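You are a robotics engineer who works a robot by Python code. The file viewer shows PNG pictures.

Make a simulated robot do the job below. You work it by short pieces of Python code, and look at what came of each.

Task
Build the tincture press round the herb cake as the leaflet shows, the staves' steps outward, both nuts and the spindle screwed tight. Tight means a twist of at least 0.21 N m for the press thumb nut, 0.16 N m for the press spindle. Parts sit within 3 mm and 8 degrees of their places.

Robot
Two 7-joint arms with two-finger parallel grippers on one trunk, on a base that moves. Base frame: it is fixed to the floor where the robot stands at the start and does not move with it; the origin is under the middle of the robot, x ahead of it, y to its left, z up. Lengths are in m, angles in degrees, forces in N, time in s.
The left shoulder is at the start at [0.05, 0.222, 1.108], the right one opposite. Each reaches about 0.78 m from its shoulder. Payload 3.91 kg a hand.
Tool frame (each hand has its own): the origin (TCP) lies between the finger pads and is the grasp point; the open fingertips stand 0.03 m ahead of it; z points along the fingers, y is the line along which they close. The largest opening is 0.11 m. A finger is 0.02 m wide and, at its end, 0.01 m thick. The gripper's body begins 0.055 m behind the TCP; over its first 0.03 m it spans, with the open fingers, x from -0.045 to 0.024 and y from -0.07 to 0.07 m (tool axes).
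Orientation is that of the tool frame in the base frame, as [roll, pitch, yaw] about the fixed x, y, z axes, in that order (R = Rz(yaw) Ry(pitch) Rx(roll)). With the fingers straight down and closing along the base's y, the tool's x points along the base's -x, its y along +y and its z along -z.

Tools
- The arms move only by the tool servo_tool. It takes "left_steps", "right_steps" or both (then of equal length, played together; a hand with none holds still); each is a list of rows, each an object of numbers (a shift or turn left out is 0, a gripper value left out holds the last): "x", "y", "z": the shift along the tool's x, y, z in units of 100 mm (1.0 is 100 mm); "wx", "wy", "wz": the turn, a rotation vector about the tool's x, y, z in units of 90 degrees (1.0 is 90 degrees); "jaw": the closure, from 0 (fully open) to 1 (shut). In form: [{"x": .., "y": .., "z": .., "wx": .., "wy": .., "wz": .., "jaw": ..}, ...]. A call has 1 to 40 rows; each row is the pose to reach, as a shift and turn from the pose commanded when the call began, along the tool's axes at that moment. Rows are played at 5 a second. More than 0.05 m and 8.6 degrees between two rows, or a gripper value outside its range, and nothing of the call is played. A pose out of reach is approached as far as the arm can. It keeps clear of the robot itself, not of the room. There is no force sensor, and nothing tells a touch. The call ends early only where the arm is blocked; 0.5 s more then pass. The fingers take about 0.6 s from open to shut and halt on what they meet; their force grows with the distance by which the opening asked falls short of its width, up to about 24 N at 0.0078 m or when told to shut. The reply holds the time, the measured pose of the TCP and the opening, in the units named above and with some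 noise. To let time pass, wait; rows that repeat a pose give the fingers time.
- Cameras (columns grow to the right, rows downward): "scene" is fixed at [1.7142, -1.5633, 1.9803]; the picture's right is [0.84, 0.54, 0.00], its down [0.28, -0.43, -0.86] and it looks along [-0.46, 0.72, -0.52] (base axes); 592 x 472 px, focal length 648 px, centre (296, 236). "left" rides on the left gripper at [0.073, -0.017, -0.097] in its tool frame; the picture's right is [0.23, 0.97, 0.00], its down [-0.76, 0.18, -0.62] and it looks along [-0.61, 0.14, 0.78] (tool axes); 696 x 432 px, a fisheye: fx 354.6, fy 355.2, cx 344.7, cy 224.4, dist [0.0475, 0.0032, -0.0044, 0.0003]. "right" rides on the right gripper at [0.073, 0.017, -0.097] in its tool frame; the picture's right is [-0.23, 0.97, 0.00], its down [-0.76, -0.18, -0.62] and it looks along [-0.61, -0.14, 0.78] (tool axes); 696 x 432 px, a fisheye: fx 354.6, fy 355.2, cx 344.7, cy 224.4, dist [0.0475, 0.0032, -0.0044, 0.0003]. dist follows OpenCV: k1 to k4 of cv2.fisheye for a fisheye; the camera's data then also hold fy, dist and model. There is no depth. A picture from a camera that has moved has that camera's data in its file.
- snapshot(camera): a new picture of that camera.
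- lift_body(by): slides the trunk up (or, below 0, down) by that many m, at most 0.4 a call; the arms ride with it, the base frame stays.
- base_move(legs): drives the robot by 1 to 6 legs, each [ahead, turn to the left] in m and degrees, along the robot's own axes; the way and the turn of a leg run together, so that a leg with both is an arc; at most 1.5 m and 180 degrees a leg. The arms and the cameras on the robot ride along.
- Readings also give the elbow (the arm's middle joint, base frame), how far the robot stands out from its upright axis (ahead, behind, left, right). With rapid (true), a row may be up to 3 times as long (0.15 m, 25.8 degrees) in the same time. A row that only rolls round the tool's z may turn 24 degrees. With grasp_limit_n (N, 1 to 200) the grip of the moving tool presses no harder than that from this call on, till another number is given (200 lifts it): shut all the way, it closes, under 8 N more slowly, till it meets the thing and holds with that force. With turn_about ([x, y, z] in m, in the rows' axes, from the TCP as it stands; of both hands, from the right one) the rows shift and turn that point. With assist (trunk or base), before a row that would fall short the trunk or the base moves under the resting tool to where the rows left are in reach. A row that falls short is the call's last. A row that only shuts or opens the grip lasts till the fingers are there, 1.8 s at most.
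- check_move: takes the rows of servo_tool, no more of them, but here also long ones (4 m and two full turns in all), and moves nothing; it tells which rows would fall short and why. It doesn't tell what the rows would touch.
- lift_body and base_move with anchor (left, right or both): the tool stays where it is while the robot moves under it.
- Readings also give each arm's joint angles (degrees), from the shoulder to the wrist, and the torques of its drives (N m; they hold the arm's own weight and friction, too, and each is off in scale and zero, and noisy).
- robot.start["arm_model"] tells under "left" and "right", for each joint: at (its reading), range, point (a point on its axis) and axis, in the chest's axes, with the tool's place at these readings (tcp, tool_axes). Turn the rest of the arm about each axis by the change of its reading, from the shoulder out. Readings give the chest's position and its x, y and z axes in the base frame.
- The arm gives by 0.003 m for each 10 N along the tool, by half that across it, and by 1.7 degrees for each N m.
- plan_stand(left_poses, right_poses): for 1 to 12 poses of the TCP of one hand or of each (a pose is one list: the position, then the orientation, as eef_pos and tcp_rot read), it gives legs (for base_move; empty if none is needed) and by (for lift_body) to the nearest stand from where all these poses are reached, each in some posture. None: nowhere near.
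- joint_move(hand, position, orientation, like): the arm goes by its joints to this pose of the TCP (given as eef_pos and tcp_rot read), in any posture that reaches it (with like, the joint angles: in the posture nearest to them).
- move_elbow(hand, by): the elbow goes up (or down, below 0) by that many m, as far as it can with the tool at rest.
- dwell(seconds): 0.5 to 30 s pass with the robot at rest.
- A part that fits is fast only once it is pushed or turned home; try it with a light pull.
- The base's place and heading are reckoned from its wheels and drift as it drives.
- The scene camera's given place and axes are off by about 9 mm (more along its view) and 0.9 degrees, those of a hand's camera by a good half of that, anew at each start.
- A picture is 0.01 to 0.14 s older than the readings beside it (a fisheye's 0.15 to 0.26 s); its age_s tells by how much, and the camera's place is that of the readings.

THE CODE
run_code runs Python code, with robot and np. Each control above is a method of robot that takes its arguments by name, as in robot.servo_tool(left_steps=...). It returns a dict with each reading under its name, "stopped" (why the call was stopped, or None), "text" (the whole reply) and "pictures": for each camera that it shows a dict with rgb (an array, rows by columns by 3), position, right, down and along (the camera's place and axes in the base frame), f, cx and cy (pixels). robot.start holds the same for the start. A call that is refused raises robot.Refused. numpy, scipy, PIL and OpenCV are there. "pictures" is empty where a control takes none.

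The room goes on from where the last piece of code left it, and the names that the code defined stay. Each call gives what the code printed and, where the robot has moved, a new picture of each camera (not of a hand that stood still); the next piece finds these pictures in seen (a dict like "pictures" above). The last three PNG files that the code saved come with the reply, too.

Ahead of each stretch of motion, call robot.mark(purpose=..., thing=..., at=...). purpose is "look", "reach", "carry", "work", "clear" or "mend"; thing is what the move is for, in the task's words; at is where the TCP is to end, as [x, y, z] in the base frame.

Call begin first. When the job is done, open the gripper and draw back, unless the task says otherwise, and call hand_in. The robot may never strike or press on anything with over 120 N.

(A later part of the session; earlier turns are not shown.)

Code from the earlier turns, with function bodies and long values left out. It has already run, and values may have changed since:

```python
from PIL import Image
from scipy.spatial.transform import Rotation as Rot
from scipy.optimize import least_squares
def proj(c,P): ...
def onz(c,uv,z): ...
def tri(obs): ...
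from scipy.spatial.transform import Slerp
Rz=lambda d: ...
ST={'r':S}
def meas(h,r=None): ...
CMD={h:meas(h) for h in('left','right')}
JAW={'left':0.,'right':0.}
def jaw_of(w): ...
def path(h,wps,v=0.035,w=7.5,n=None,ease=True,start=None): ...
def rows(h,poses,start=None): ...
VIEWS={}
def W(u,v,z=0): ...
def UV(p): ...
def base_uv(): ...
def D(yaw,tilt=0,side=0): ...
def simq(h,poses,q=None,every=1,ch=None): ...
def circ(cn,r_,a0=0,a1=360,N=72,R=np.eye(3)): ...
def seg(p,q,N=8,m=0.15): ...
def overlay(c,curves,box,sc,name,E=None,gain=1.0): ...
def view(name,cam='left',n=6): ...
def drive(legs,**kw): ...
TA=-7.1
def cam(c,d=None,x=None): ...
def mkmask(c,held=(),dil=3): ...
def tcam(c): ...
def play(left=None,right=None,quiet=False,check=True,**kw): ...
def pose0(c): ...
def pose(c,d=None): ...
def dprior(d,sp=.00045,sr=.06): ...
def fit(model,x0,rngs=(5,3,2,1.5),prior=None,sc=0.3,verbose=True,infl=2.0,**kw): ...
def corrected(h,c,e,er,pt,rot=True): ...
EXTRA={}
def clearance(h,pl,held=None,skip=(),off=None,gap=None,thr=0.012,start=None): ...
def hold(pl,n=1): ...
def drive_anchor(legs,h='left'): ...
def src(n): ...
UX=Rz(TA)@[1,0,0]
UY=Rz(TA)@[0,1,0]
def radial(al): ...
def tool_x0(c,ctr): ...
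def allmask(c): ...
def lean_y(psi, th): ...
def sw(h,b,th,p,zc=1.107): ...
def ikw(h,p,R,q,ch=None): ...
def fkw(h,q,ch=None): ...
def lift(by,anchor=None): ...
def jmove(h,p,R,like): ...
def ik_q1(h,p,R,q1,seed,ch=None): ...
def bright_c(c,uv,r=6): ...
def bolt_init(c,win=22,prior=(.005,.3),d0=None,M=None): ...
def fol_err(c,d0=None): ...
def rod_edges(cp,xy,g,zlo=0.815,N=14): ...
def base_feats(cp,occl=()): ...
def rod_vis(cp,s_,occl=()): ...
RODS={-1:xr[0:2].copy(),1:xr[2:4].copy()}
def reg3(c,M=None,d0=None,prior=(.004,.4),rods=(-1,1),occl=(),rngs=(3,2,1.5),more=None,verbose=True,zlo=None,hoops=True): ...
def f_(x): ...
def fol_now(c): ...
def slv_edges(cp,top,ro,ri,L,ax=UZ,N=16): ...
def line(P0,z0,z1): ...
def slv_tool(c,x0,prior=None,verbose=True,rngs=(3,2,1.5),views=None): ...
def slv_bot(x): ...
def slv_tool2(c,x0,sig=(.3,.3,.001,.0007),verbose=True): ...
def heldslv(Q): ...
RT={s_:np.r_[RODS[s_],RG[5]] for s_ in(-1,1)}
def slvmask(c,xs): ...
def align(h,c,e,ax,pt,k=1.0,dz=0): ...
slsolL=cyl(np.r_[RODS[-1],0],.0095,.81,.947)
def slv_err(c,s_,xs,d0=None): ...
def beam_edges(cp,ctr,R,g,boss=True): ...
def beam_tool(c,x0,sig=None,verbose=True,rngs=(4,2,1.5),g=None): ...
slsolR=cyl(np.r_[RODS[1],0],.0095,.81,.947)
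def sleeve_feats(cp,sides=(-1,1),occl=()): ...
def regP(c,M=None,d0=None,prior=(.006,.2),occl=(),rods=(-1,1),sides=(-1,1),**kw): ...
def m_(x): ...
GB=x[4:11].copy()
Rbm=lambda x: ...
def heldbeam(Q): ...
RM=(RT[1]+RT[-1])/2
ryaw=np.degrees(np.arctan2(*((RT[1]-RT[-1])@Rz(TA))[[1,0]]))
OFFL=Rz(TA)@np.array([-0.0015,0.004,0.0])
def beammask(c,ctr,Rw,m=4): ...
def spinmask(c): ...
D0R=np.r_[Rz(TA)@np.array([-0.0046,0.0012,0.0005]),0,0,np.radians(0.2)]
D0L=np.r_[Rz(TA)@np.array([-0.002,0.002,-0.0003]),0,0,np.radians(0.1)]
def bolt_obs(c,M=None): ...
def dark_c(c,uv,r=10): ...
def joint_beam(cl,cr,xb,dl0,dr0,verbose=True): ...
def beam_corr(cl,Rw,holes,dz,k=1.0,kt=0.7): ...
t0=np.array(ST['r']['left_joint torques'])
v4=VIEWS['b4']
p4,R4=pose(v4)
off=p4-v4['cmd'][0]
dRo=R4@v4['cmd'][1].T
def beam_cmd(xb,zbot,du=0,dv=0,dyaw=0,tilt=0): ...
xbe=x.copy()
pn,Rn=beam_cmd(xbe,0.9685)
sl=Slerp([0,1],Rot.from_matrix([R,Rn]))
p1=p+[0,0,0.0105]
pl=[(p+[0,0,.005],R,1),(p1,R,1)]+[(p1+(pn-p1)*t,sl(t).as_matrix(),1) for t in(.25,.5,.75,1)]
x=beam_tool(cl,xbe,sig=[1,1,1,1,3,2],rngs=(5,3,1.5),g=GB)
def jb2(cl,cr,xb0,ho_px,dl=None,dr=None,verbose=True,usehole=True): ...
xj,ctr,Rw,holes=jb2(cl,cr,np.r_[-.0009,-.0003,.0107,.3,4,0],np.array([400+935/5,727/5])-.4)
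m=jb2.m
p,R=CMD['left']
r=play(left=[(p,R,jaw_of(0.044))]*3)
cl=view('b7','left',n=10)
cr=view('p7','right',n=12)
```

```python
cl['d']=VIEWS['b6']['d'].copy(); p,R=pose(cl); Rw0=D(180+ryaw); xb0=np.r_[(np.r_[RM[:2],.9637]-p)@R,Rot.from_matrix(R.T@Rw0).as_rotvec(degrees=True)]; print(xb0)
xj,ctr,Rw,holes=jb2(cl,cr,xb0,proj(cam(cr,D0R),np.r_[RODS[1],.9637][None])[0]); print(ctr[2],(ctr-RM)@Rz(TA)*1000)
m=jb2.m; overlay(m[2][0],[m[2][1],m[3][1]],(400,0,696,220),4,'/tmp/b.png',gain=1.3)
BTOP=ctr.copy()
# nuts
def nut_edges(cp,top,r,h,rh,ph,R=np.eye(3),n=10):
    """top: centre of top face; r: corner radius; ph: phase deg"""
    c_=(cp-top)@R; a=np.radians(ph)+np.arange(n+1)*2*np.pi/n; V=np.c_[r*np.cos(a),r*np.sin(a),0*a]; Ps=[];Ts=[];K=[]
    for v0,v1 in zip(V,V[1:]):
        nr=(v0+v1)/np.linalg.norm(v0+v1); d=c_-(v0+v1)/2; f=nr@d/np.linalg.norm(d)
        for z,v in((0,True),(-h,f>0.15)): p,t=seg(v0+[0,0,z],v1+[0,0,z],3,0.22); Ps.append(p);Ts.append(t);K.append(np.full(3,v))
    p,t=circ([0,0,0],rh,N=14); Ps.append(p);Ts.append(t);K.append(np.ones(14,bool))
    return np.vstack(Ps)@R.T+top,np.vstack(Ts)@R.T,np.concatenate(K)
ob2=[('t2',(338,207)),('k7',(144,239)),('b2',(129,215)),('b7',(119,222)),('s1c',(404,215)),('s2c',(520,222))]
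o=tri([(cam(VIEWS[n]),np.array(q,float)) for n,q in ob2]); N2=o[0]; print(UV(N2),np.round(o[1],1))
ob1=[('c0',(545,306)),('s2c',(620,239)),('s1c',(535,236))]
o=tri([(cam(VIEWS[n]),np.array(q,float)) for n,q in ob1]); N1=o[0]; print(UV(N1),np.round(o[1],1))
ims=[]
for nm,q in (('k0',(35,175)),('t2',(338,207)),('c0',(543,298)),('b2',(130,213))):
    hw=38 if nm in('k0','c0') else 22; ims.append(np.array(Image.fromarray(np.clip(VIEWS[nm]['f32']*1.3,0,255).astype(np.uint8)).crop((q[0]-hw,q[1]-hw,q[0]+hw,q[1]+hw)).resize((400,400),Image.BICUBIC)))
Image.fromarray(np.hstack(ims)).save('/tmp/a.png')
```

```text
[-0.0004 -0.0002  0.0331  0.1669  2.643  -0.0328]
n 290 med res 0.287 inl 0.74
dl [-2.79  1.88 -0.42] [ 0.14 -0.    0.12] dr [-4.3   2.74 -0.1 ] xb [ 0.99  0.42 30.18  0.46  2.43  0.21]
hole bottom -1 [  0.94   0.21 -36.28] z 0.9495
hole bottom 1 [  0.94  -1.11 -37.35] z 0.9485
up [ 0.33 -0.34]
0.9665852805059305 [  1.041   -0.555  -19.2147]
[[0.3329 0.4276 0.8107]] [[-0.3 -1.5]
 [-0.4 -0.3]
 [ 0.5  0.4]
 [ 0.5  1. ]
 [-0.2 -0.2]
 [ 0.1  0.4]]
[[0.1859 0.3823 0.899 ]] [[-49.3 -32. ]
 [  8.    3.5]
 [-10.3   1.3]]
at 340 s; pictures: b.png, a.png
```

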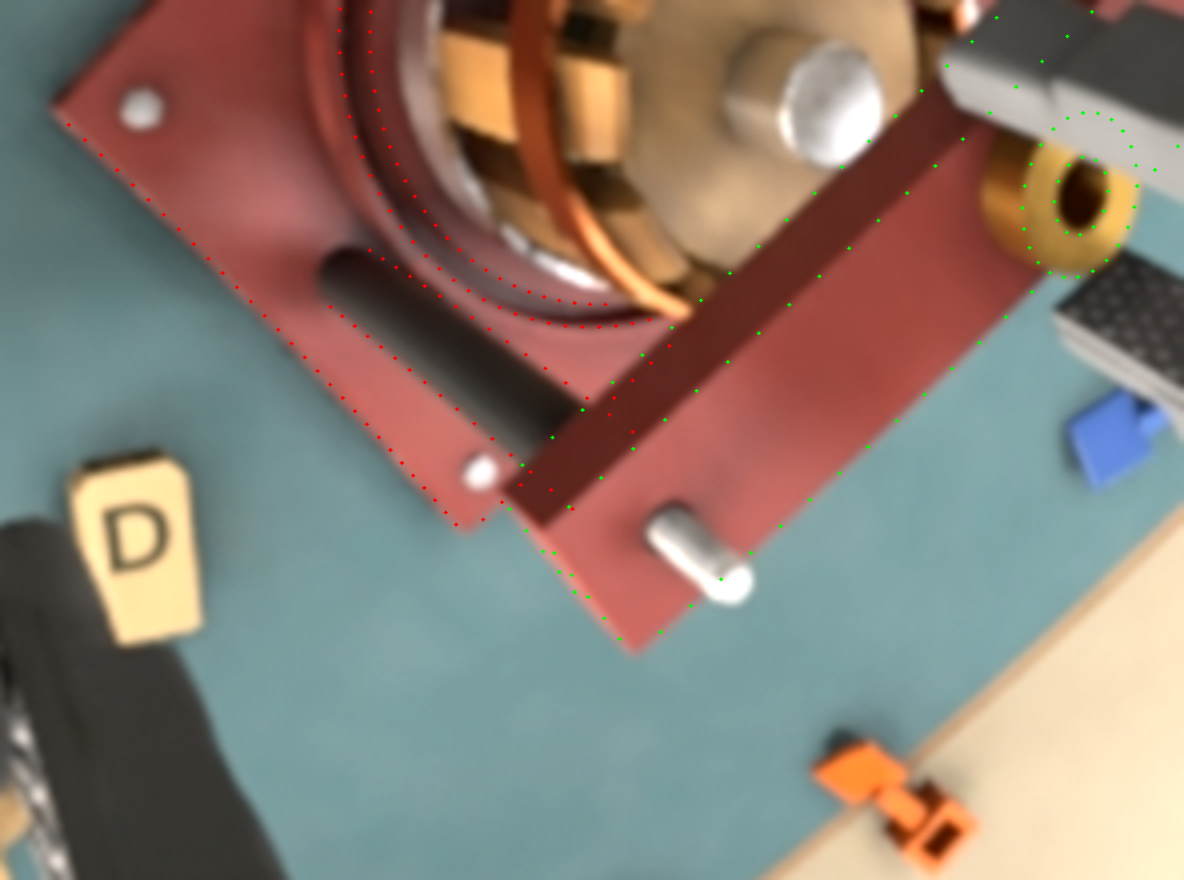

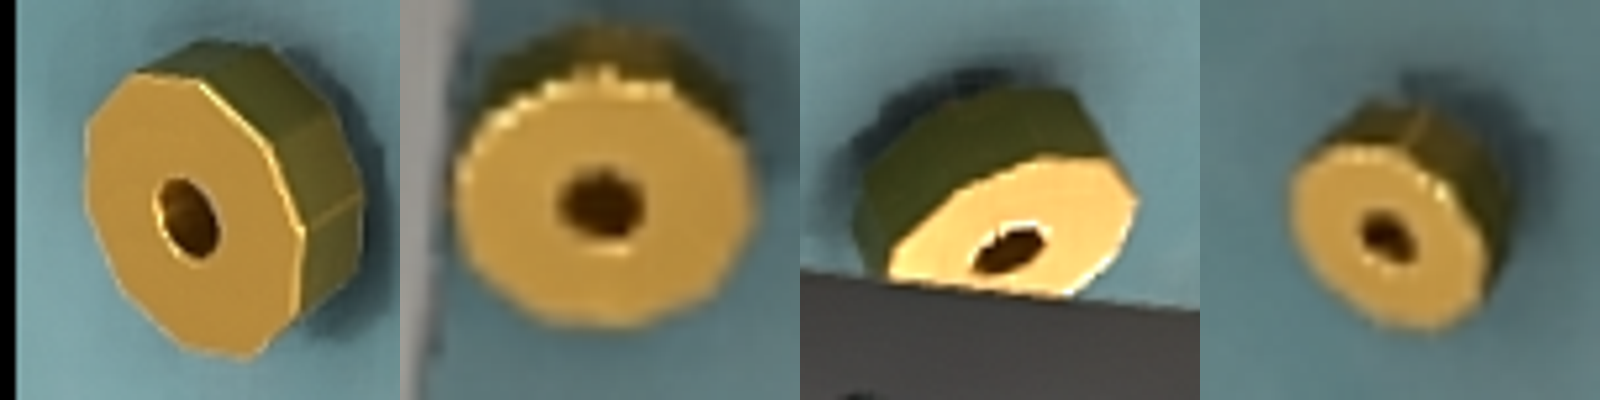

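```python
import inspect
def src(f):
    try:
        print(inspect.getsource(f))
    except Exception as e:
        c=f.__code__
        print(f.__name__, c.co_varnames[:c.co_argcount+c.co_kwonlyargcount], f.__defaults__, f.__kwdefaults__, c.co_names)
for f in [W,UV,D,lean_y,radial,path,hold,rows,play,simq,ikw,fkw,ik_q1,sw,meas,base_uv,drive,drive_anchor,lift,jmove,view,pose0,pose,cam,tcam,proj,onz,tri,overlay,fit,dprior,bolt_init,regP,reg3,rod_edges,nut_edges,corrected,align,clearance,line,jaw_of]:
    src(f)
print(ST.keys())
print(CMD, JAW)
```

```text
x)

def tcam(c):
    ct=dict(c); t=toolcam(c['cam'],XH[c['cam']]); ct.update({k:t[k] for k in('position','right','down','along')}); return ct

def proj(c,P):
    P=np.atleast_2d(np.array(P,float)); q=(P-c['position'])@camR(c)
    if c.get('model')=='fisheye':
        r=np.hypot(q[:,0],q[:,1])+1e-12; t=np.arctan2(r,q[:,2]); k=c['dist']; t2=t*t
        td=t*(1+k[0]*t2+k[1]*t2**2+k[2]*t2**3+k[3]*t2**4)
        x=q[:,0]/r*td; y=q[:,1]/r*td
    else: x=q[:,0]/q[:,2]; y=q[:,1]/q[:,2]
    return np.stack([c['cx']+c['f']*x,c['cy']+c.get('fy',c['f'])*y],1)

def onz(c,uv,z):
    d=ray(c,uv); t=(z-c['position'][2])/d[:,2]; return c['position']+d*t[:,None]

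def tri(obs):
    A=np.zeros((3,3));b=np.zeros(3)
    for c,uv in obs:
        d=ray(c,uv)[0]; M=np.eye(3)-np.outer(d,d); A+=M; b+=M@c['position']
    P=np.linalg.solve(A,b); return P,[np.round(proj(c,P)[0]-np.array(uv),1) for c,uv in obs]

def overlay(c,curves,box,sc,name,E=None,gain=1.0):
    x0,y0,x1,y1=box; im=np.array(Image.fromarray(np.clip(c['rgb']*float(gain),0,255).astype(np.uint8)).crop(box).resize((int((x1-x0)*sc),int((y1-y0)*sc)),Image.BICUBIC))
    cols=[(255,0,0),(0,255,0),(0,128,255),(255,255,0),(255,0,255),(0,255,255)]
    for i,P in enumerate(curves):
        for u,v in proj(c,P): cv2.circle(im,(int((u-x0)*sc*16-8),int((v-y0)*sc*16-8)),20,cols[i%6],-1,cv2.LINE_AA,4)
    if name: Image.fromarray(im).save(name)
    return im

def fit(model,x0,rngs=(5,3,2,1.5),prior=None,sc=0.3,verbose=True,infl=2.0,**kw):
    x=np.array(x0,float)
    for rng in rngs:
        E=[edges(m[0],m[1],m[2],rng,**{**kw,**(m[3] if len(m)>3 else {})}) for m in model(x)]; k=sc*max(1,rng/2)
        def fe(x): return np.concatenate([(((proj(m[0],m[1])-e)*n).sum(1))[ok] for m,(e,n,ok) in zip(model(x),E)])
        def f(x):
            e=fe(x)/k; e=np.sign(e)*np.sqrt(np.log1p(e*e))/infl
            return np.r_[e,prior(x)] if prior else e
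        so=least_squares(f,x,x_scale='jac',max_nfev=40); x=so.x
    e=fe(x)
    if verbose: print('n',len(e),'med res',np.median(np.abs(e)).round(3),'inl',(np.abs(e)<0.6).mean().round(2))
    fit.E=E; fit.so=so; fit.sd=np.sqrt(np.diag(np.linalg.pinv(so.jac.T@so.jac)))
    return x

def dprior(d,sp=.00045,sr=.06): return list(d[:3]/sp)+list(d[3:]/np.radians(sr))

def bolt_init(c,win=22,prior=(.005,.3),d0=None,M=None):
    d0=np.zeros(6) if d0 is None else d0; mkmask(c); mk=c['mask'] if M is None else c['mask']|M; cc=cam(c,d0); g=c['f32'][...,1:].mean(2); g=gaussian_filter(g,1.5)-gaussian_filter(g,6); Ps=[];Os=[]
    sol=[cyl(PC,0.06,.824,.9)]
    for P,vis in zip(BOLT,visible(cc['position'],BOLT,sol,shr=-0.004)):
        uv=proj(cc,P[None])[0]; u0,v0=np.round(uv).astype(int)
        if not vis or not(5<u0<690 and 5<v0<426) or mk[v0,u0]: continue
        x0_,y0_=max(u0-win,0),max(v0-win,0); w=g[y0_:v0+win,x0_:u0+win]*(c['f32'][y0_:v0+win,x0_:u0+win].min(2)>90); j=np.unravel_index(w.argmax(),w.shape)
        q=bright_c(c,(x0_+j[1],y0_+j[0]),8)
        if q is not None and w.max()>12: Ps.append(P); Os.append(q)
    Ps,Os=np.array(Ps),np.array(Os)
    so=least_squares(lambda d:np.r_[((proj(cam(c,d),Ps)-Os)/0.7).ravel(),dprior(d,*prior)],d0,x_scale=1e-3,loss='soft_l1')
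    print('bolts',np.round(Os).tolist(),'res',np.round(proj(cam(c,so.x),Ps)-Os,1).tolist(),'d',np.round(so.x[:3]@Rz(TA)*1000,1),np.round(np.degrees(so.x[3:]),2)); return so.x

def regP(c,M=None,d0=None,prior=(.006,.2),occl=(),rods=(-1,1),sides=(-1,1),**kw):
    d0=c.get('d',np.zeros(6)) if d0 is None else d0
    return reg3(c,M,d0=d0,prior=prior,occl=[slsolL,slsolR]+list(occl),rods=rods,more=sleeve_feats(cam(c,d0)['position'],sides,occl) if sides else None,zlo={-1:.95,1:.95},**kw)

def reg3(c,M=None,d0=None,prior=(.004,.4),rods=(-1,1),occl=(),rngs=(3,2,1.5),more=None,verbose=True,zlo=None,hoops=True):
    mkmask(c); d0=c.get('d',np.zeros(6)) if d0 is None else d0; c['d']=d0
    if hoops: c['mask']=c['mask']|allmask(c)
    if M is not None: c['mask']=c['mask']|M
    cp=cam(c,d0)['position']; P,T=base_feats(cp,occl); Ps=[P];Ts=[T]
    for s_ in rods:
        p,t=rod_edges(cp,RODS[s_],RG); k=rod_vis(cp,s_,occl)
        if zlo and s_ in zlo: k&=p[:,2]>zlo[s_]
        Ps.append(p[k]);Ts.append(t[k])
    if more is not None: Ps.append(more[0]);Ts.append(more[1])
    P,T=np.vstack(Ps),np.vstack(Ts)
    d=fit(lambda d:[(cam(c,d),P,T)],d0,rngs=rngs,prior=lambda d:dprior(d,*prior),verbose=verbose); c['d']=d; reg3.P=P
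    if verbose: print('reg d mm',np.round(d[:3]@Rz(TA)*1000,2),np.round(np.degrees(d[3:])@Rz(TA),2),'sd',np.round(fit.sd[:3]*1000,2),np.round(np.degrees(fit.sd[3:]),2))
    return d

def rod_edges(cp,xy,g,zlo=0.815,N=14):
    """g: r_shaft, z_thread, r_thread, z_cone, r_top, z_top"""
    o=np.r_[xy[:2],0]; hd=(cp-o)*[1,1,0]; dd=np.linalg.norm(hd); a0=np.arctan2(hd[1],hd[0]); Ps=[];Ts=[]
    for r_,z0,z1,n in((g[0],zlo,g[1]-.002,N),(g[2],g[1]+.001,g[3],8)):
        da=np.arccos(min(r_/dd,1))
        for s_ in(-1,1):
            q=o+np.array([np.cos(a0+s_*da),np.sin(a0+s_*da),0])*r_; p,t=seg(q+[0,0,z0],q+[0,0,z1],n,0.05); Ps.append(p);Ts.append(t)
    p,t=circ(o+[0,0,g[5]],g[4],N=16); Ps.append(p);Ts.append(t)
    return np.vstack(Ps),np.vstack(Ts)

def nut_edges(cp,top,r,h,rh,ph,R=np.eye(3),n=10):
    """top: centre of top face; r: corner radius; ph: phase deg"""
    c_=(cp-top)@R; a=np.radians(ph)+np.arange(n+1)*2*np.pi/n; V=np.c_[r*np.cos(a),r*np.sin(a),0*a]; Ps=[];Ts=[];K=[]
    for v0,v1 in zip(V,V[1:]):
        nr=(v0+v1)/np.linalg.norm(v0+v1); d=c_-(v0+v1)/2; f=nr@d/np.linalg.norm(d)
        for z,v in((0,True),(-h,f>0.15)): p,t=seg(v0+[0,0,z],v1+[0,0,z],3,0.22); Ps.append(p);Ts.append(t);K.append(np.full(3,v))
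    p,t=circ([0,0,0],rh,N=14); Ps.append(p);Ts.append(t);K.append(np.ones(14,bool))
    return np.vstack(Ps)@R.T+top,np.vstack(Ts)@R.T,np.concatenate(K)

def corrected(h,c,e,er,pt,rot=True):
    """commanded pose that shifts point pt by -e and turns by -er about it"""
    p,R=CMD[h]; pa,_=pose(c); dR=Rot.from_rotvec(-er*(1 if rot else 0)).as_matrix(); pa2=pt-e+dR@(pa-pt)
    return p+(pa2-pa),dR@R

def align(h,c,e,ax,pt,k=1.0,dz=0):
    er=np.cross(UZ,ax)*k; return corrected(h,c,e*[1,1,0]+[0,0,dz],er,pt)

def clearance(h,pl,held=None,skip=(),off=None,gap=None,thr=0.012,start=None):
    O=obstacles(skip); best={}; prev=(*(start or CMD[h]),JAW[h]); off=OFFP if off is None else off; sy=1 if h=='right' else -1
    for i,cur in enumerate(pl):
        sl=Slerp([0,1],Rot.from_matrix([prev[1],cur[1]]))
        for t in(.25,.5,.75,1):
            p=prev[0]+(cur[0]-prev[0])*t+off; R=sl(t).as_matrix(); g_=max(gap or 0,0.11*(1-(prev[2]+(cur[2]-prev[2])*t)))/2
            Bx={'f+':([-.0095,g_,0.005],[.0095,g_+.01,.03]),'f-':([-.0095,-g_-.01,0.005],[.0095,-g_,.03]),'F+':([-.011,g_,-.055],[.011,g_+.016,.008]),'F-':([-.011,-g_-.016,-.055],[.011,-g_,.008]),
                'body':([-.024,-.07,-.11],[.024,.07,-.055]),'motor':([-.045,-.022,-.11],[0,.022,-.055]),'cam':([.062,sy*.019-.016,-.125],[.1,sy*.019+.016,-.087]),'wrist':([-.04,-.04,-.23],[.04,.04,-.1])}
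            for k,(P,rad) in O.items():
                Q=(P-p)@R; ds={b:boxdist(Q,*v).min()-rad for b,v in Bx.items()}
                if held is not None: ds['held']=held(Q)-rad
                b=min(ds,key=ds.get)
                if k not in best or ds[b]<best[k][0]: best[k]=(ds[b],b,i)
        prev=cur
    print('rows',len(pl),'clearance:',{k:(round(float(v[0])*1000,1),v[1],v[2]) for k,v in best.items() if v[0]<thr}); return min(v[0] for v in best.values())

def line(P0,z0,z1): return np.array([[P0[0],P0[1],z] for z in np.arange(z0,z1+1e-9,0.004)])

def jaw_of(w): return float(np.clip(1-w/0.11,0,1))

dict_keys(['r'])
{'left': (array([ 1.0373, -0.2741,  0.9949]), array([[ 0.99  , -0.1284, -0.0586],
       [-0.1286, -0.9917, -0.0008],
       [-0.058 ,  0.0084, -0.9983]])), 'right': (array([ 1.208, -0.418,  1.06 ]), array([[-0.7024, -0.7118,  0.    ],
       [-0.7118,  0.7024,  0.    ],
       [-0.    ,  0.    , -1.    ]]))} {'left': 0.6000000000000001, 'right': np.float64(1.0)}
at 340 s; pictures: none, as the robot has not moved
```

```python
sc_=view('sc2','scene',4)
Image.fromarray(sc_['rgb'].astype(np.uint8)).resize((1184,944),Image.BICUBIC).save('a.png')
Image.fromarray(VIEWS['s2c']['rgb'].astype(np.uint8)).resize((1392,864),Image.BICUBIC).save('b.png')
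Image.fromarray(VIEWS['k0']['rgb'].astype(np.uint8)).resize((1392,864),Image.BICUBIC).save('c.png')
for n,px in(('s2c',(620,239)),('s1c',(535,236))):
    c=VIEWS[n]; print(n,c['cam'],UV(onz(cam(c),[px],0.8107)), UV(cam(c)['position']))
```

```text
s2c right [[0.0907 0.4453 0.8107]] [[0.6415 0.1259 1.2232]]
s1c right [[0.0907 0.4466 0.8107]] [[0.4665 0.1263 1.2269]]
at 340 s; pictures: a.png, b.png, c.png
```

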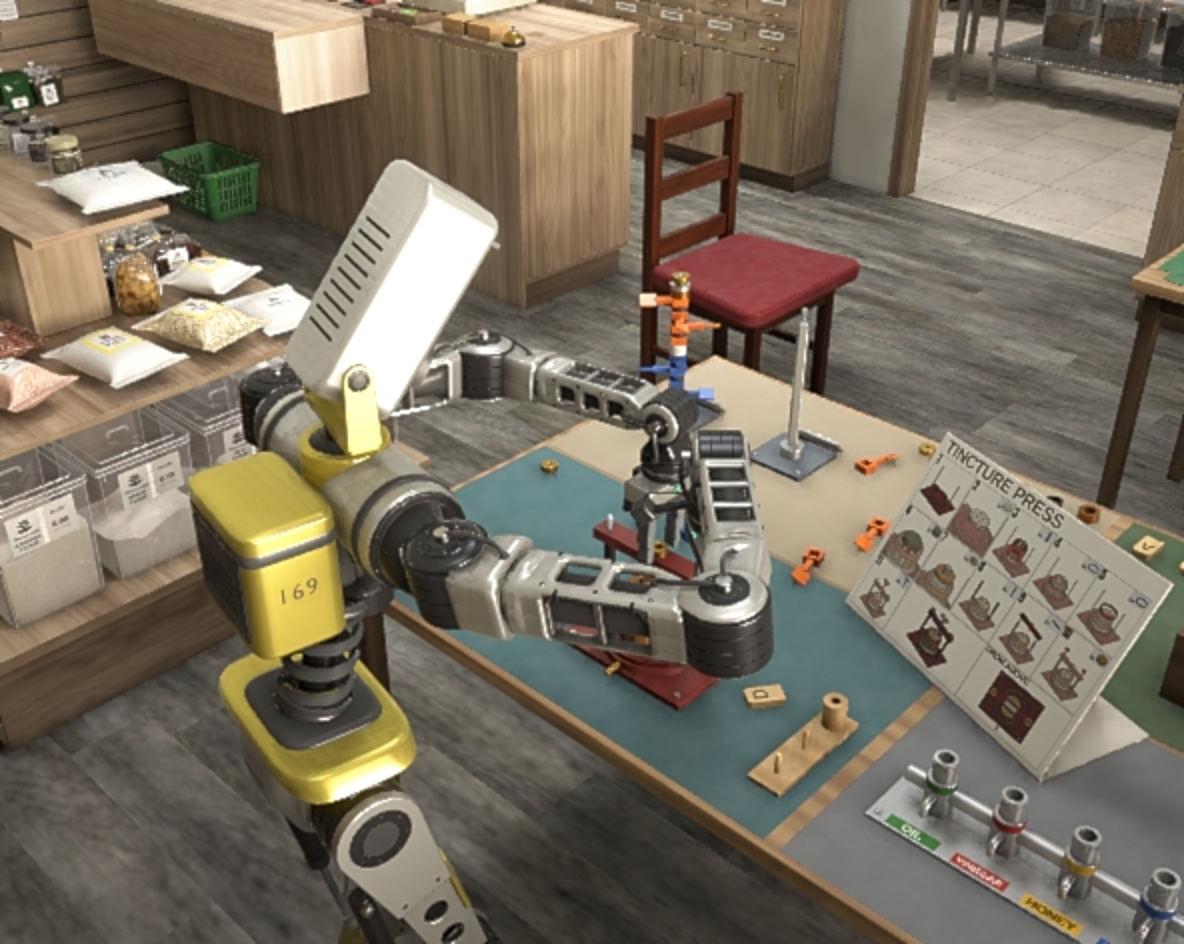

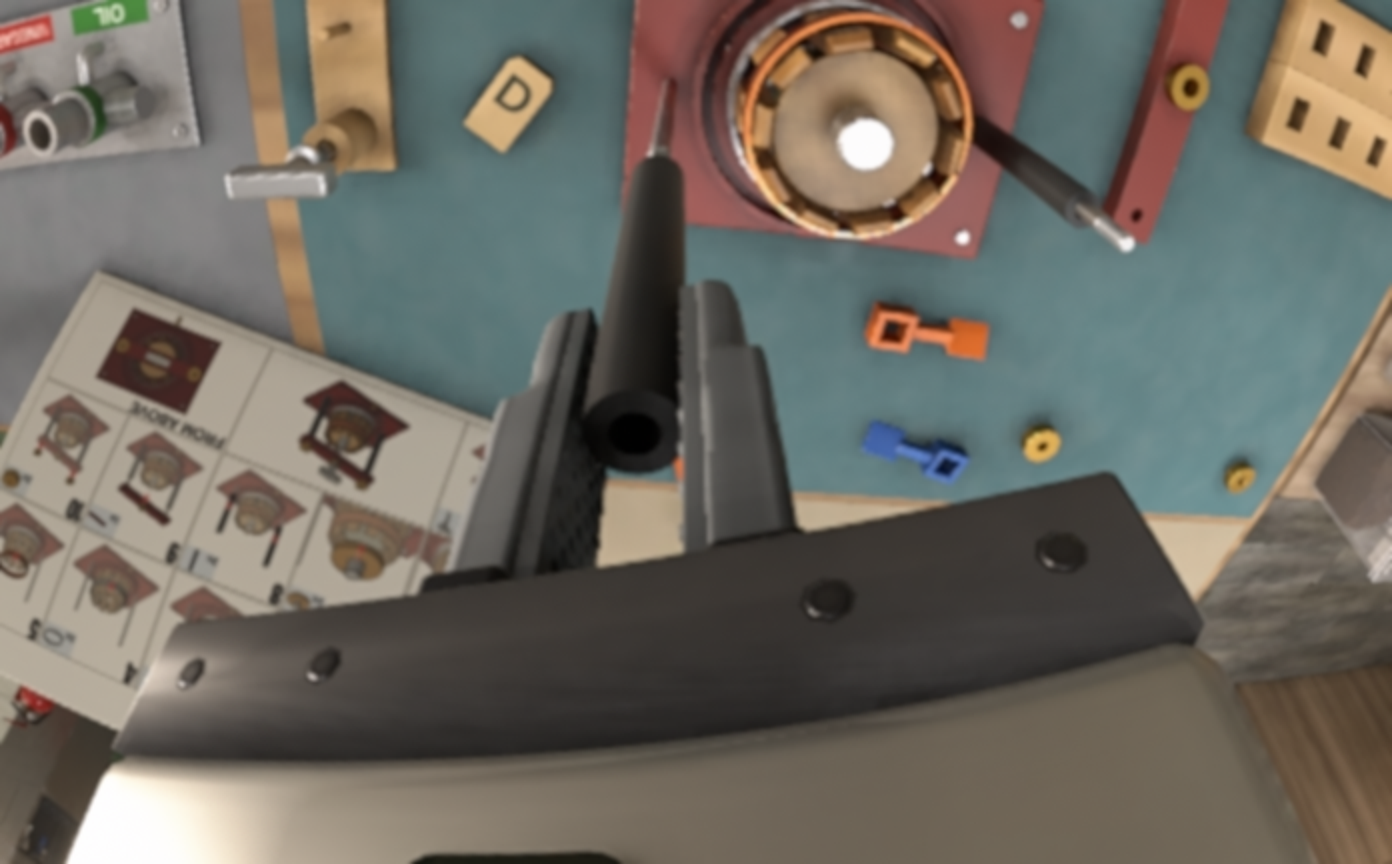

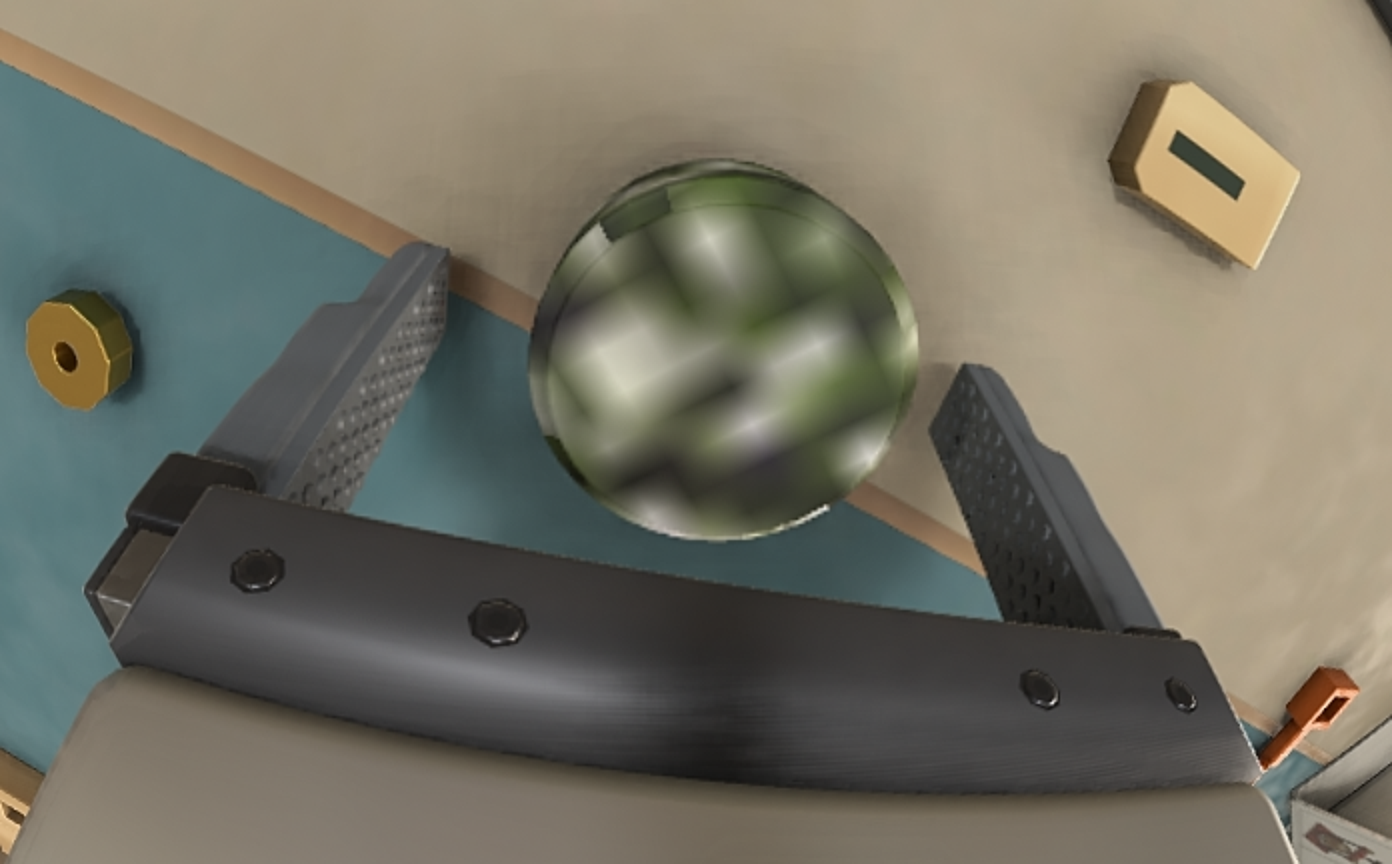

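```python
am=robot.start['arm_model']['left']
print(am)
c=VIEWS['k0']; print(c['cam'],c.get('d'))
cc=cam(c); t0=onz(cc,[(32.5,178)],0.8107)[0]; print(UV(t0))
if 'mask' in c: c['mask_']=c.pop('mask')
best=None
for ph in range(0,36,6):
    def model(x):
        P,T,K=nut_edges(cc['position'],np.r_[x[:2],0.7987+x[3]],x[2],x[3],x[4],x[5]); 
        K0=nut_edges(cc['position'],t0,.015,.012,.004,ph)[2]
        return [(cam(c),P[K0],T[K0])]
    x=fit(model,[t0[0],t0[1],.015,.012,.004,ph],rngs=(3,2,1.5),verbose=False)
    cost=fit.so.cost/len(fit.so.fun); print(ph,UV(np.r_[x[:2],0])[0].round(4),np.round(x[2:5]*1000,2),round(x[5],1),round(cost,4),len(fit.so.fun))
    if best is None or cost<best[0]: best=(cost,x,model(x)[0][1])
overlay(cam(c),[best[2]],(0,135,90,215),10,'a.png')
```

```text
{'at': [132.29, 3.13, -91.48, 60.18, -52.23, 110.38, -116.38], 'range': [[-66.0, 170.0], [-23.0, 147.0], [-147.0, 147.0], [2.0, 144.0], [-164.0, 164.0], [-115.0, 115.0], [-172.0, 172.0]], 'point': [[0.05, 0.1578, 0.0], [0.05, 0.2222, 0.0], [0.1159, 0.2271, 0.06], [0.271, 0.2185, 0.2003], [0.3217, 0.1521, 0.244], [0.4034, -0.0122, 0.3124], [0.4035, -0.0122, 0.2574]], 'axis': [[0.0, -1.0, 0.0], [-0.6729, 0.0, 0.7397], [-0.7386, -0.0546, -0.6719], [0.6716, 0.0258, -0.7404], [-0.4174, 0.8389, -0.3494], [0.8952, 0.4456, 0.0004], [-0.0009, 0.0009, 1.0]], 'slides': [False, False, False, False, False, False, False], 'tcp': [0.4036, -0.0124, 0.1224], 'tool_axes': [[-1.0, -0.0015, -0.0009], [-0.0015, 1.0, -0.0009], [0.0009, -0.0009, -1.0]]}
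left None
[[0.0928 0.445  0.8107]]
0 [0.0924 0.4439 0.    ] [16.15 10.67  4.2 ] 14.8 0.0634 56
6 [0.0925 0.444  0.    ] [16.02 10.85  4.19] 15.4 0.0676 56
12 [0.0925 0.444  0.    ] [16.02 10.83  4.19] 15.4 0.0693 56
18 [0.0925 0.444  0.    ] [16.02 10.83  4.19] 15.4 0.0695 56
24 [0.0925 0.444  0.    ] [16.03 10.8   4.19] 15.4 0.0674 59
30 [0.0923 0.4439 0.    ] [16.21 10.7   4.2 ] 19.4 0.0662 56
at 340 s; pictures: a.png
```

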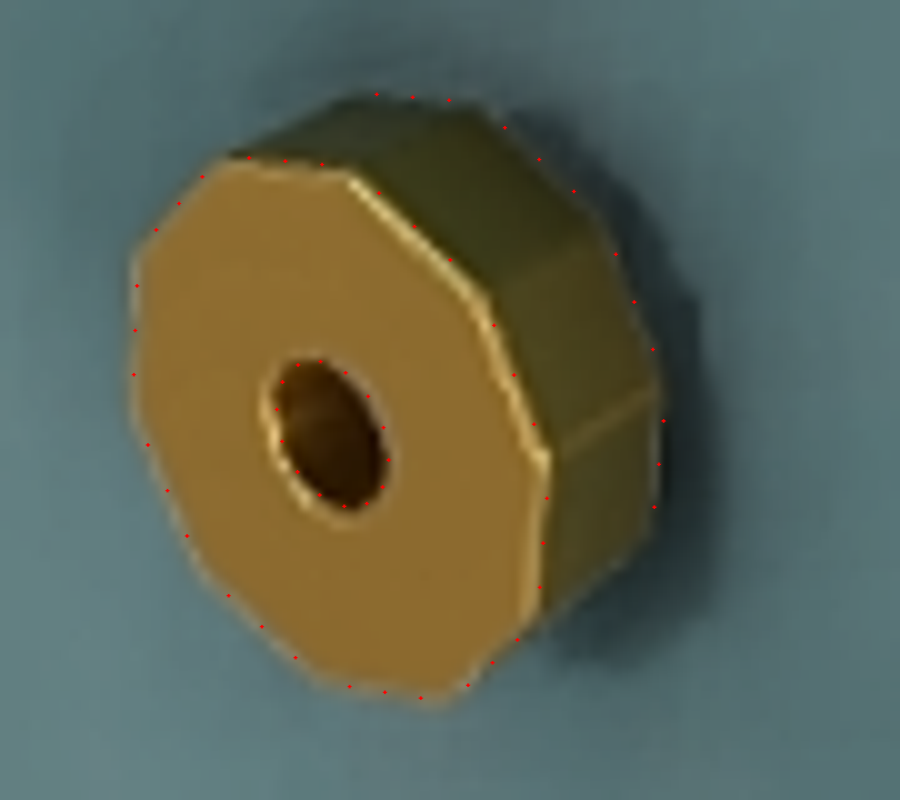

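```python
NG=dict(r=.016,h=.011,rh=.0042)
N1=W(.0915,.445,.8097); print(UV(N2))
print({k:VIEWS['k0']['r'][k] for k in('robot x, y, heading','chest position','left_joint angles')})
b=VIEWS['k0']['r']['robot x, y, heading']; print(UV([b[0],b[1],0]),b[2]-TA, TA)
def chest_at(th,zc,b=None):
    b=base_uv()[:2] if b is None else b; return (W(b[0],b[1],zc)+Rz(TA+th)@np.array([-.0004,.002,0]),Rz(TA+th))
q0=np.array(ST['r']['left_joint angles'])
for th in(40,46):
  for zc in(1.207,1.13,1.08):
    ch=chest_at(th,zc); print('heading',th,'zc',zc)
    for nm,p in(('nut1',W(.0915,.445,.83)),('nut1 up',W(.0915,.445,.87)),('nut2',W(.333,.4276,.83)),('rodW',W(.4628,.1988,1.0)),('rodW up',W(.4628,.1988,1.06)),('rodE',W(.646,.198,1.0)),('rodE up',W(.646,.198,1.06))):
        q,e,ea=ikw('left',p,D(180),q0,ch); print('  ',nm,sw('left',base_uv()[:2],th,p,zc),np.round(q),round(e,1),round(ea,1))
```

```text
[[0.3329 0.4276 0.8107]]
{'robot x, y, heading': [0.9286, -0.7063, 18.6], 'chest position': [0.9303, -0.708, 1.1053], 'left_joint angles': [97.9, 105.6, -112.9, 40.3, -82.5, 69.2, 17.5]}
[[ 0.5007 -0.2486  0.    ]] 25.22016694770421 -6.620166947704209
heading 40 zc 1.207
   nut1 0.576 [  38.   81.  -90.   32.  -46.   59. -102.] 0.0 0.0
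   nut1 up 0.565 [  61.   88. -107.   41.  -52.   61.  -98.] 0.0 0.0
   nut2 0.514 [ 64.  76. -95.  66. -83.  59. -52.] 0.0 0.0
   rodW 0.289 [ 85.  82. -88. 129. -93.  88.   7.] 0.0 0.0
   rodW up 0.292 [ 91.  82. -82. 128. -84.  97.   7.] 0.0 0.0
   rodE 0.412 [ 84.  45. -85.  99. -94.  91.  13.] 0.0 0.0
   rodE up 0.414 [ 90.  45. -82.  98. -89.  98.  13.] 0.0 0.0
heading 40 zc 1.13
   nut1 0.556 [  76.   94. -109.   46.  -65.   67.  -93.] 0.0 0.0
   nut1 up 0.55 [  83.   98. -103.   50.  -76.   75.  -90.] 0.0 0.0
   nut2 0.491 [ 75.  83. -95.  75. -86.  71. -49.] 0.0 0.0
   rodW 0.295 [ 93.  81. -80. 128. -82. 100.   7.] 0.0 0.0
   rodW up 0.313 [100.  78. -74. 124. -74. 109.   9.] 0.0 0.0
   rodE 0.416 [ 92.  44. -81.  97. -87. 100.  13.] 0.0 0.0
   rodE up 0.429 [ 98.  42. -79.  94. -83. 106.  13.] 0.0 0.0
heading 40 zc 1.08
   nut1 0.549 [  84.   98. -101.   51.  -78.   78.  -89.] 0.0 0.0
   nut1 up 0.546 [ 87. 100. -93.  52. -86.  86. -88.] 0.0 0.0
   nut2 0.483 [ 81.  86. -92.  78. -88.  79. -48.] 0.0 0.0
   rodW 0.309 [ 99.  78. -75. 124. -75. 108.   9.] 0.0 0.0
   rodW up 0.335 [120.  74. -88. 118. -67. 113.   9.] 0.0 0.0
   rodE 0.426 [ 97.  43. -79.  95. -83. 105.  13.] 0.0 0.0
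   rodE up 0.445 [103.  40. -77.  89. -79. 112.  12.] 0.0 0.0
heading 46 zc 1.207
   nut1 0.579 [ 45.  74. -80.  29. -65.  64. -98.] 0.0 0.0
   nut1 up 0.567 [ 58.  81. -91.  39. -66.  66. -93.] 0.0 0.0
   nut2 0.526 [ 64.  67. -91.  61. -87.  64. -52.] 0.0 0.0
   rodW 0.31 [ 84.  72. -87. 124. -93.  89.   6.] 0.0 0.0
   rodW up 0.313 [ 91.  71. -82. 124. -85.  97.   7.] 0.0 0.0
   rodE 0.436 [ 85.  35. -86.  92. -94.  91.  10.] 0.0 0.0
   rodE up 0.437 [ 90.  35. -83.  91. -89.  98.  10.] 0.0 0.0
heading 46 zc 1.13
   nut1 0.559 [ 69.  85. -96.  44. -71.  70. -90.] 0.0 0.0
   nut1 up 0.553 [ 77.  89. -95.  48. -78.  77. -88.] 0.0 0.0
   nut2 0.504 [ 74.  73. -91.  70. -89.  74. -49.] 0.0 0.0
   rodW 0.315 [ 92.  71. -80. 123. -83. 100.   7.] 0.0 0.0
   rodW up 0.332 [ 99.  68. -75. 119. -75. 108.   8.] 0.0 0.0
   rodE 0.439 [ 92.  35. -82.  91. -88.  99.  10.] 0.0 0.0
   rodE up 0.452 [ 98.  33. -79.  87. -84. 106.  10.] 0.0 0.0
heading 46 zc 1.08
   nut1 0.551 [ 79.  89. -94.  49. -80.  79. -87.] 0.0 0.0
   nut1 up 0.548 [ 85.  91. -90.  51. -87.  86. -86.] 0.0 0.0
   nut2 0.495 [ 80.  75. -89.  73. -90.  81. -48.] 0.0 0.0
   rodW 0.329 [ 98.  69. -76. 120. -77. 107.   8.] 0.0 0.0
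   rodW up 0.353 [109.  65. -78. 114. -69. 113.   8.] 0.0 0.0
   rodE 0.449 [ 97.  33. -79.  88. -84. 105.  10.] 0.0 0.0
   rodE up 0.467 [103.  31. -77.  82. -81. 111.   8.] 0.0 0.0
at 340 s; pictures: none, as the robot has not moved
```

```python
PSI1=237.6
EXTRA['beam']=(np.array([W(u,.1985+dv,.9666) for u in np.arange(.445,.665,.004) for dv in(-.017,-.008,0,.008,.017)]+[W(.5545+.014*np.cos(a),.1985+.014*np.sin(a),.977) for a in np.arange(0,6.28,.3)]),0.)
p0,R0_=CMD['left']; u0=UV(p0)[0]
pl=path('left',[(W(u0[0]-.002,u0[1],1.03),D(180),jaw_of(.046),0.7),(W(.49,.225,1.048),D(188),jaw_of(.05)),(W(.32,.285,1.03),D(212),jaw_of(.055)),(W(.16,.34,.995),D(PSI1),jaw_of(.055))],v=0.04)
clearance('left',pl,off=OFFL,thr=0.03); simq('left',pl,every=4)
robot.mark(purpose='reach',thing='press thumb nut',at=[float(v) for v in W(.0915,.445,.83)])
play(left=pl)
drive_anchor([[0,-34.4]],'left')
```

```text
rows 14 clearance: {'rod-1': (27.1, 'f+', 4), 'beam': (4.1, 'f-', 0)}
0 [ 87.   2. -87.  71. -94.  94.  -9.] err 0.0 0.0 elbow uv [0.28 0.13 1.19]
4 [ 89.  22. -84.  83. -91.  96.  -3.] err 0.0 0.0 elbow uv [0.18 0.14 1.21]
8 [ 87.  42. -84.  85. -93.  94.  -1.] err 0.0 0.0 elbow uv [0.08 0.11 1.2 ]
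12 [ 84.  52. -84.  72. -94.  90.  -2.] err 0.0 0.0 elbow uv [0.04 0.08 1.19]
13 [ 84.  52. -84.  70. -94.  90.  -3.] err 0.0 0.0 elbow uv [0.04 0.08 1.19]
t 342.8 stopped None base [0.8504, -0.7017, 71.8] chest [0.8485, -0.7014, 1.2068]
  left [0.6572, -0.0807, 0.9946] [179.6, -0.2, 51.3] gap 0.0546 q [83.0, 51.6, -82.3, 69.0, -94.4, 90.3, -3.5] tau [12.68, 1.72, 4.96, -0.18, -0.13, -0.15, 0.09] elb [0.5081, -0.3308, 1.1857]
  err mm (table axes) left [-1.1  1.6 -0.4] deg [-0.04 -0.45  0.32]
left meas-cmd [-8.  -1.2 -0.2] [ 0.2  -0.55  0.42]
right meas-cmd [0.4 4.7 0. ] [ 0.02 -0.1   0.22]
t 348.3 stopped None base [0.8499, -0.7054, 37.8] chest [0.8485, -0.7014, 1.2069]
  left [0.65, -0.0826, 0.9948] [179.7, -0.5, 51.4] gap 0.0546 q [77.4, 112.3, -86.9, 95.0, -85.8, 80.7, -4.0] tau [1.34, 3.32, 5.29, -1.34, -0.02, -0.16, 0.03] elb [0.5044, -0.3301, 1.2251]
  right [1.306, -0.6656, 1.06] [-180.0, 0.1, -168.4] gap 0.06 q [100.8, 62.5, -94.0, 118.0, -83.1, 92.5, -98.1] tau [9.17, -1.18, 6.08, -0.6, -0.05, -0.05, 0.03] elb [1.3027, -0.9542, 1.2367]
table coords [ 0.4224 -0.2568 44.4202]
['trunk travel left (down, up): [-0.449, 0.034]', 'robot x, y, heading: [0.8499, -0.7054, 37.8]', 'stands out: [0.43, 0.293, 0.67, 0.54]']
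at 348 s; pictures: scene, right, left
```

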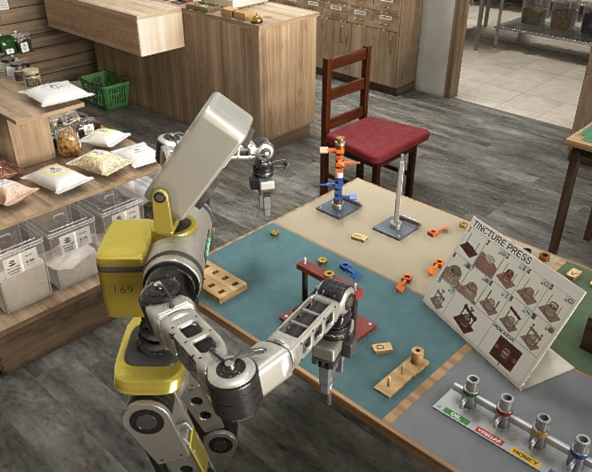

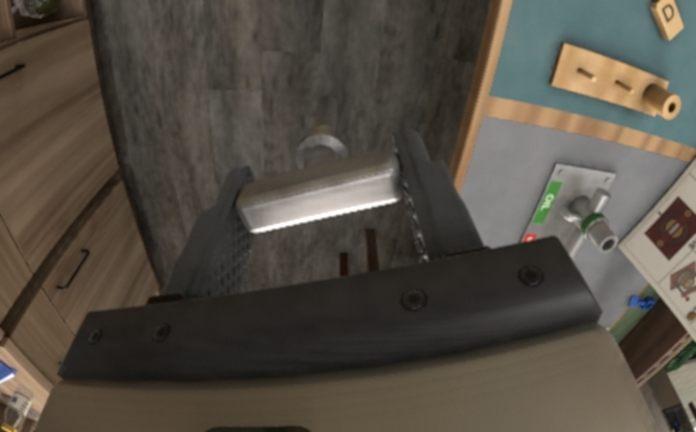

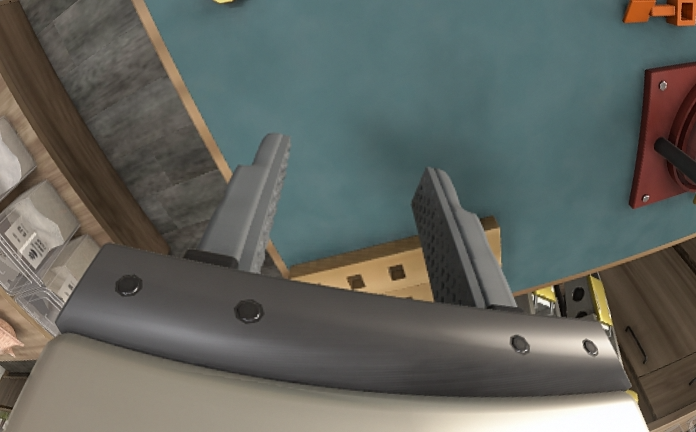

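```python
CMD['left']=(meas('left')[0]-Rz(TA)@np.array([-.001,.0015,-.0004]),CMD['left'][1])
lift(-0.085)
tgt=W(.0915,.445,.868)-Rz(TA)@np.array([0,.002,0])
pl=hold(path('left',[(W(.11,.41,.895),D(PSI1),None),(tgt,D(PSI1),None,0.7)],v=0.035),2)
simq('left',pl,every=3)
play(left=pl)
c=view('n1a'); 
```

```text
left meas-cmd [2.3 0.8 1.1]
right meas-cmd [0.1 5.7 1.2]
t 349.9 stopped None base [0.8499, -0.7055, 37.8] chest [0.849, -0.7016, 1.1239]
  left [0.6531, -0.0834, 0.9113] [179.8, -0.5, 51.4] gap 0.0546 q [78.5, 112.3, -87.7, 95.1, -86.2, 80.9, -3.9] tau [1.31, 2.63, 5.22, -1.22, -0.04, -0.21, 0.05] elb [0.5065, -0.3287, 1.1457]
  right [1.3051, -0.6645, 0.9762] [179.9, 0.1, -168.5] gap 0.06 q [99.8, 62.5, -93.2, 118.0, -83.5, 92.7, -98.1] tau [8.97, -1.49, 5.78, -0.62, -0.07, -0.08, 0.0] elb [1.3021, -0.9556, 1.1484]
0 [ 78. 110. -88.  89. -86.  81.  -8.] err 0.0 0.0 elbow uv [0.04 0.09 1.14]
3 [ 78.  96. -91.  59. -82.  79. -25.] err 0.0 0.0 elbow uv [0.08 0.14 1.13]
6 [ 76.  91. -94.  50. -78.  77. -30.] err 0.0 0.0 elbow uv [0.1  0.16 1.12]
7 [ 76.  91. -94.  50. -78.  77. -30.] err 0.0 0.0 elbow uv [0.1  0.16 1.12]
t 351.5 stopped None base [0.8499, -0.7054, 37.8] chest [0.849, -0.7016, 1.1239]
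  left [0.6032, 0.0292, 0.8678] [179.7, -0.4, 51.4] gap 0.0546 q [73.9, 91.2, -91.7, 49.0, -77.5, 76.6, -30.2] tau [4.24, 5.06, 4.05, -1.49, -0.11, -0.22, 0.08] elb [0.5807, -0.2499, 1.1179]
  err mm (table axes) left [ 1.1  1.5 -0.2] deg [ 0.18 -0.47  0.42]
at 352 s; pictures: scene, right, left
```

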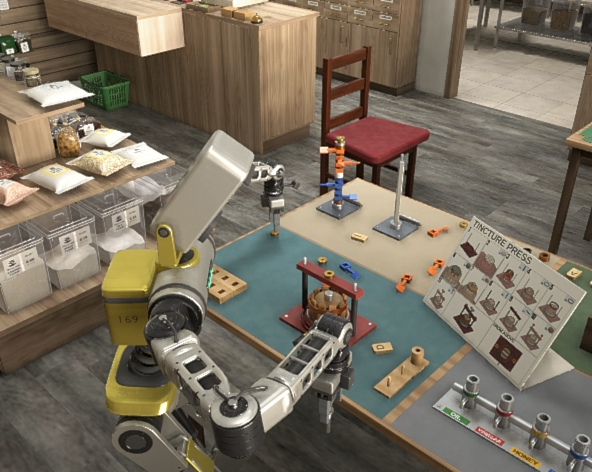

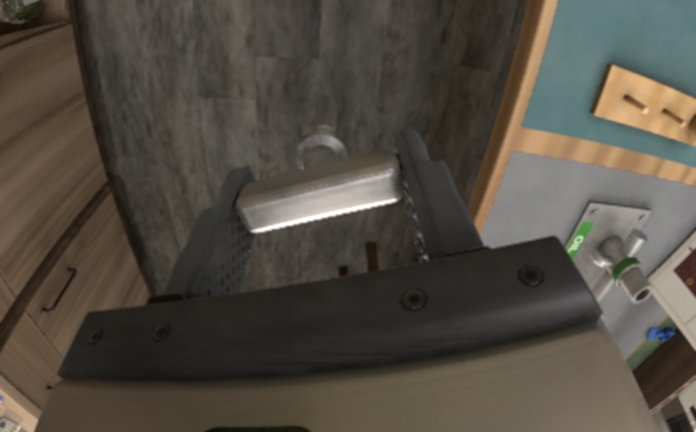

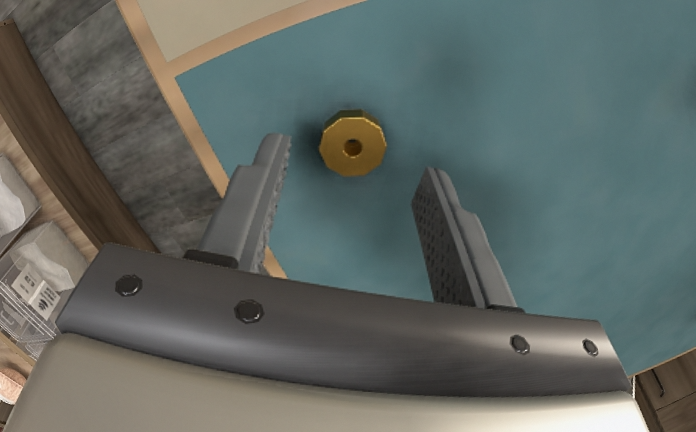

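```python
def fitnut(c,px,ztop=None,ph0=None,free_h=True,box=None,name='a.png',sc=10):
    cc=cam(c); mkmask(c); t0=onz(cc,[px],ztop or .8097)[0]; best=None
    for ph in (range(0,36,9) if ph0 is None else [ph0]):
        K0=nut_edges(cc['position'],t0,.016,.011,.0042,ph)[2]
        def model(x):
            P,T,K=nut_edges(cc['position'],np.r_[x[:2],t0[2]],x[2],x[3],x[4],x[5]); return [(cam(c),P[K0],T[K0])]
        x=fit(model,[t0[0],t0[1],.016,.011,.0042,ph],rngs=(4,3,2,1.5),verbose=False)
        cost=fit.so.cost/len(fit.so.fun)
        if best is None or cost<best[0]: best=(cost,x,model(x)[0][1])
    x=best[1]; top=np.r_[x[:2],t0[2]]; p,R=pose(c)
    print('top uv',UV(top)[0].round(4),'r,h,rh',np.round(x[2:5]*1000,2),'phase',round(x[5]%36,1),'cost',round(best[0],4),'tool',np.round((top-p)@R*1000,2))
    overlay(cam(c),[best[2]],(px[0]-48,px[1]-48,px[0]+48,px[1]+48),sc,name); return top,x
c=VIEWS['n1a']; top1,x1=fitnut(c,(353,148))
p,R=pose(c); print(UV(p),Rot.from_matrix(R@D(PSI1).T).as_rotvec(degrees=True)@Rz(TA))
print('closing axis dir',np.degrees(np.arctan2(R[1,1],R[0,1]))%36,'flat normal',(x1[5]+18)%36)
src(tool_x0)
```

```text
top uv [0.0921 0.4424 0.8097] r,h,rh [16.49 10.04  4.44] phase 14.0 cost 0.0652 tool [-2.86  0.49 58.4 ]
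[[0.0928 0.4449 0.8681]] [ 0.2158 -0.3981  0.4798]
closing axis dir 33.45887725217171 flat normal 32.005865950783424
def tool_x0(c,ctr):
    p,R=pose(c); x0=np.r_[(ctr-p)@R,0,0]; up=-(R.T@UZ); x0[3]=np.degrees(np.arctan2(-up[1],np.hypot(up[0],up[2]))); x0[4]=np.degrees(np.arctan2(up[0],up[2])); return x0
at 352 s; pictures: a.png
```

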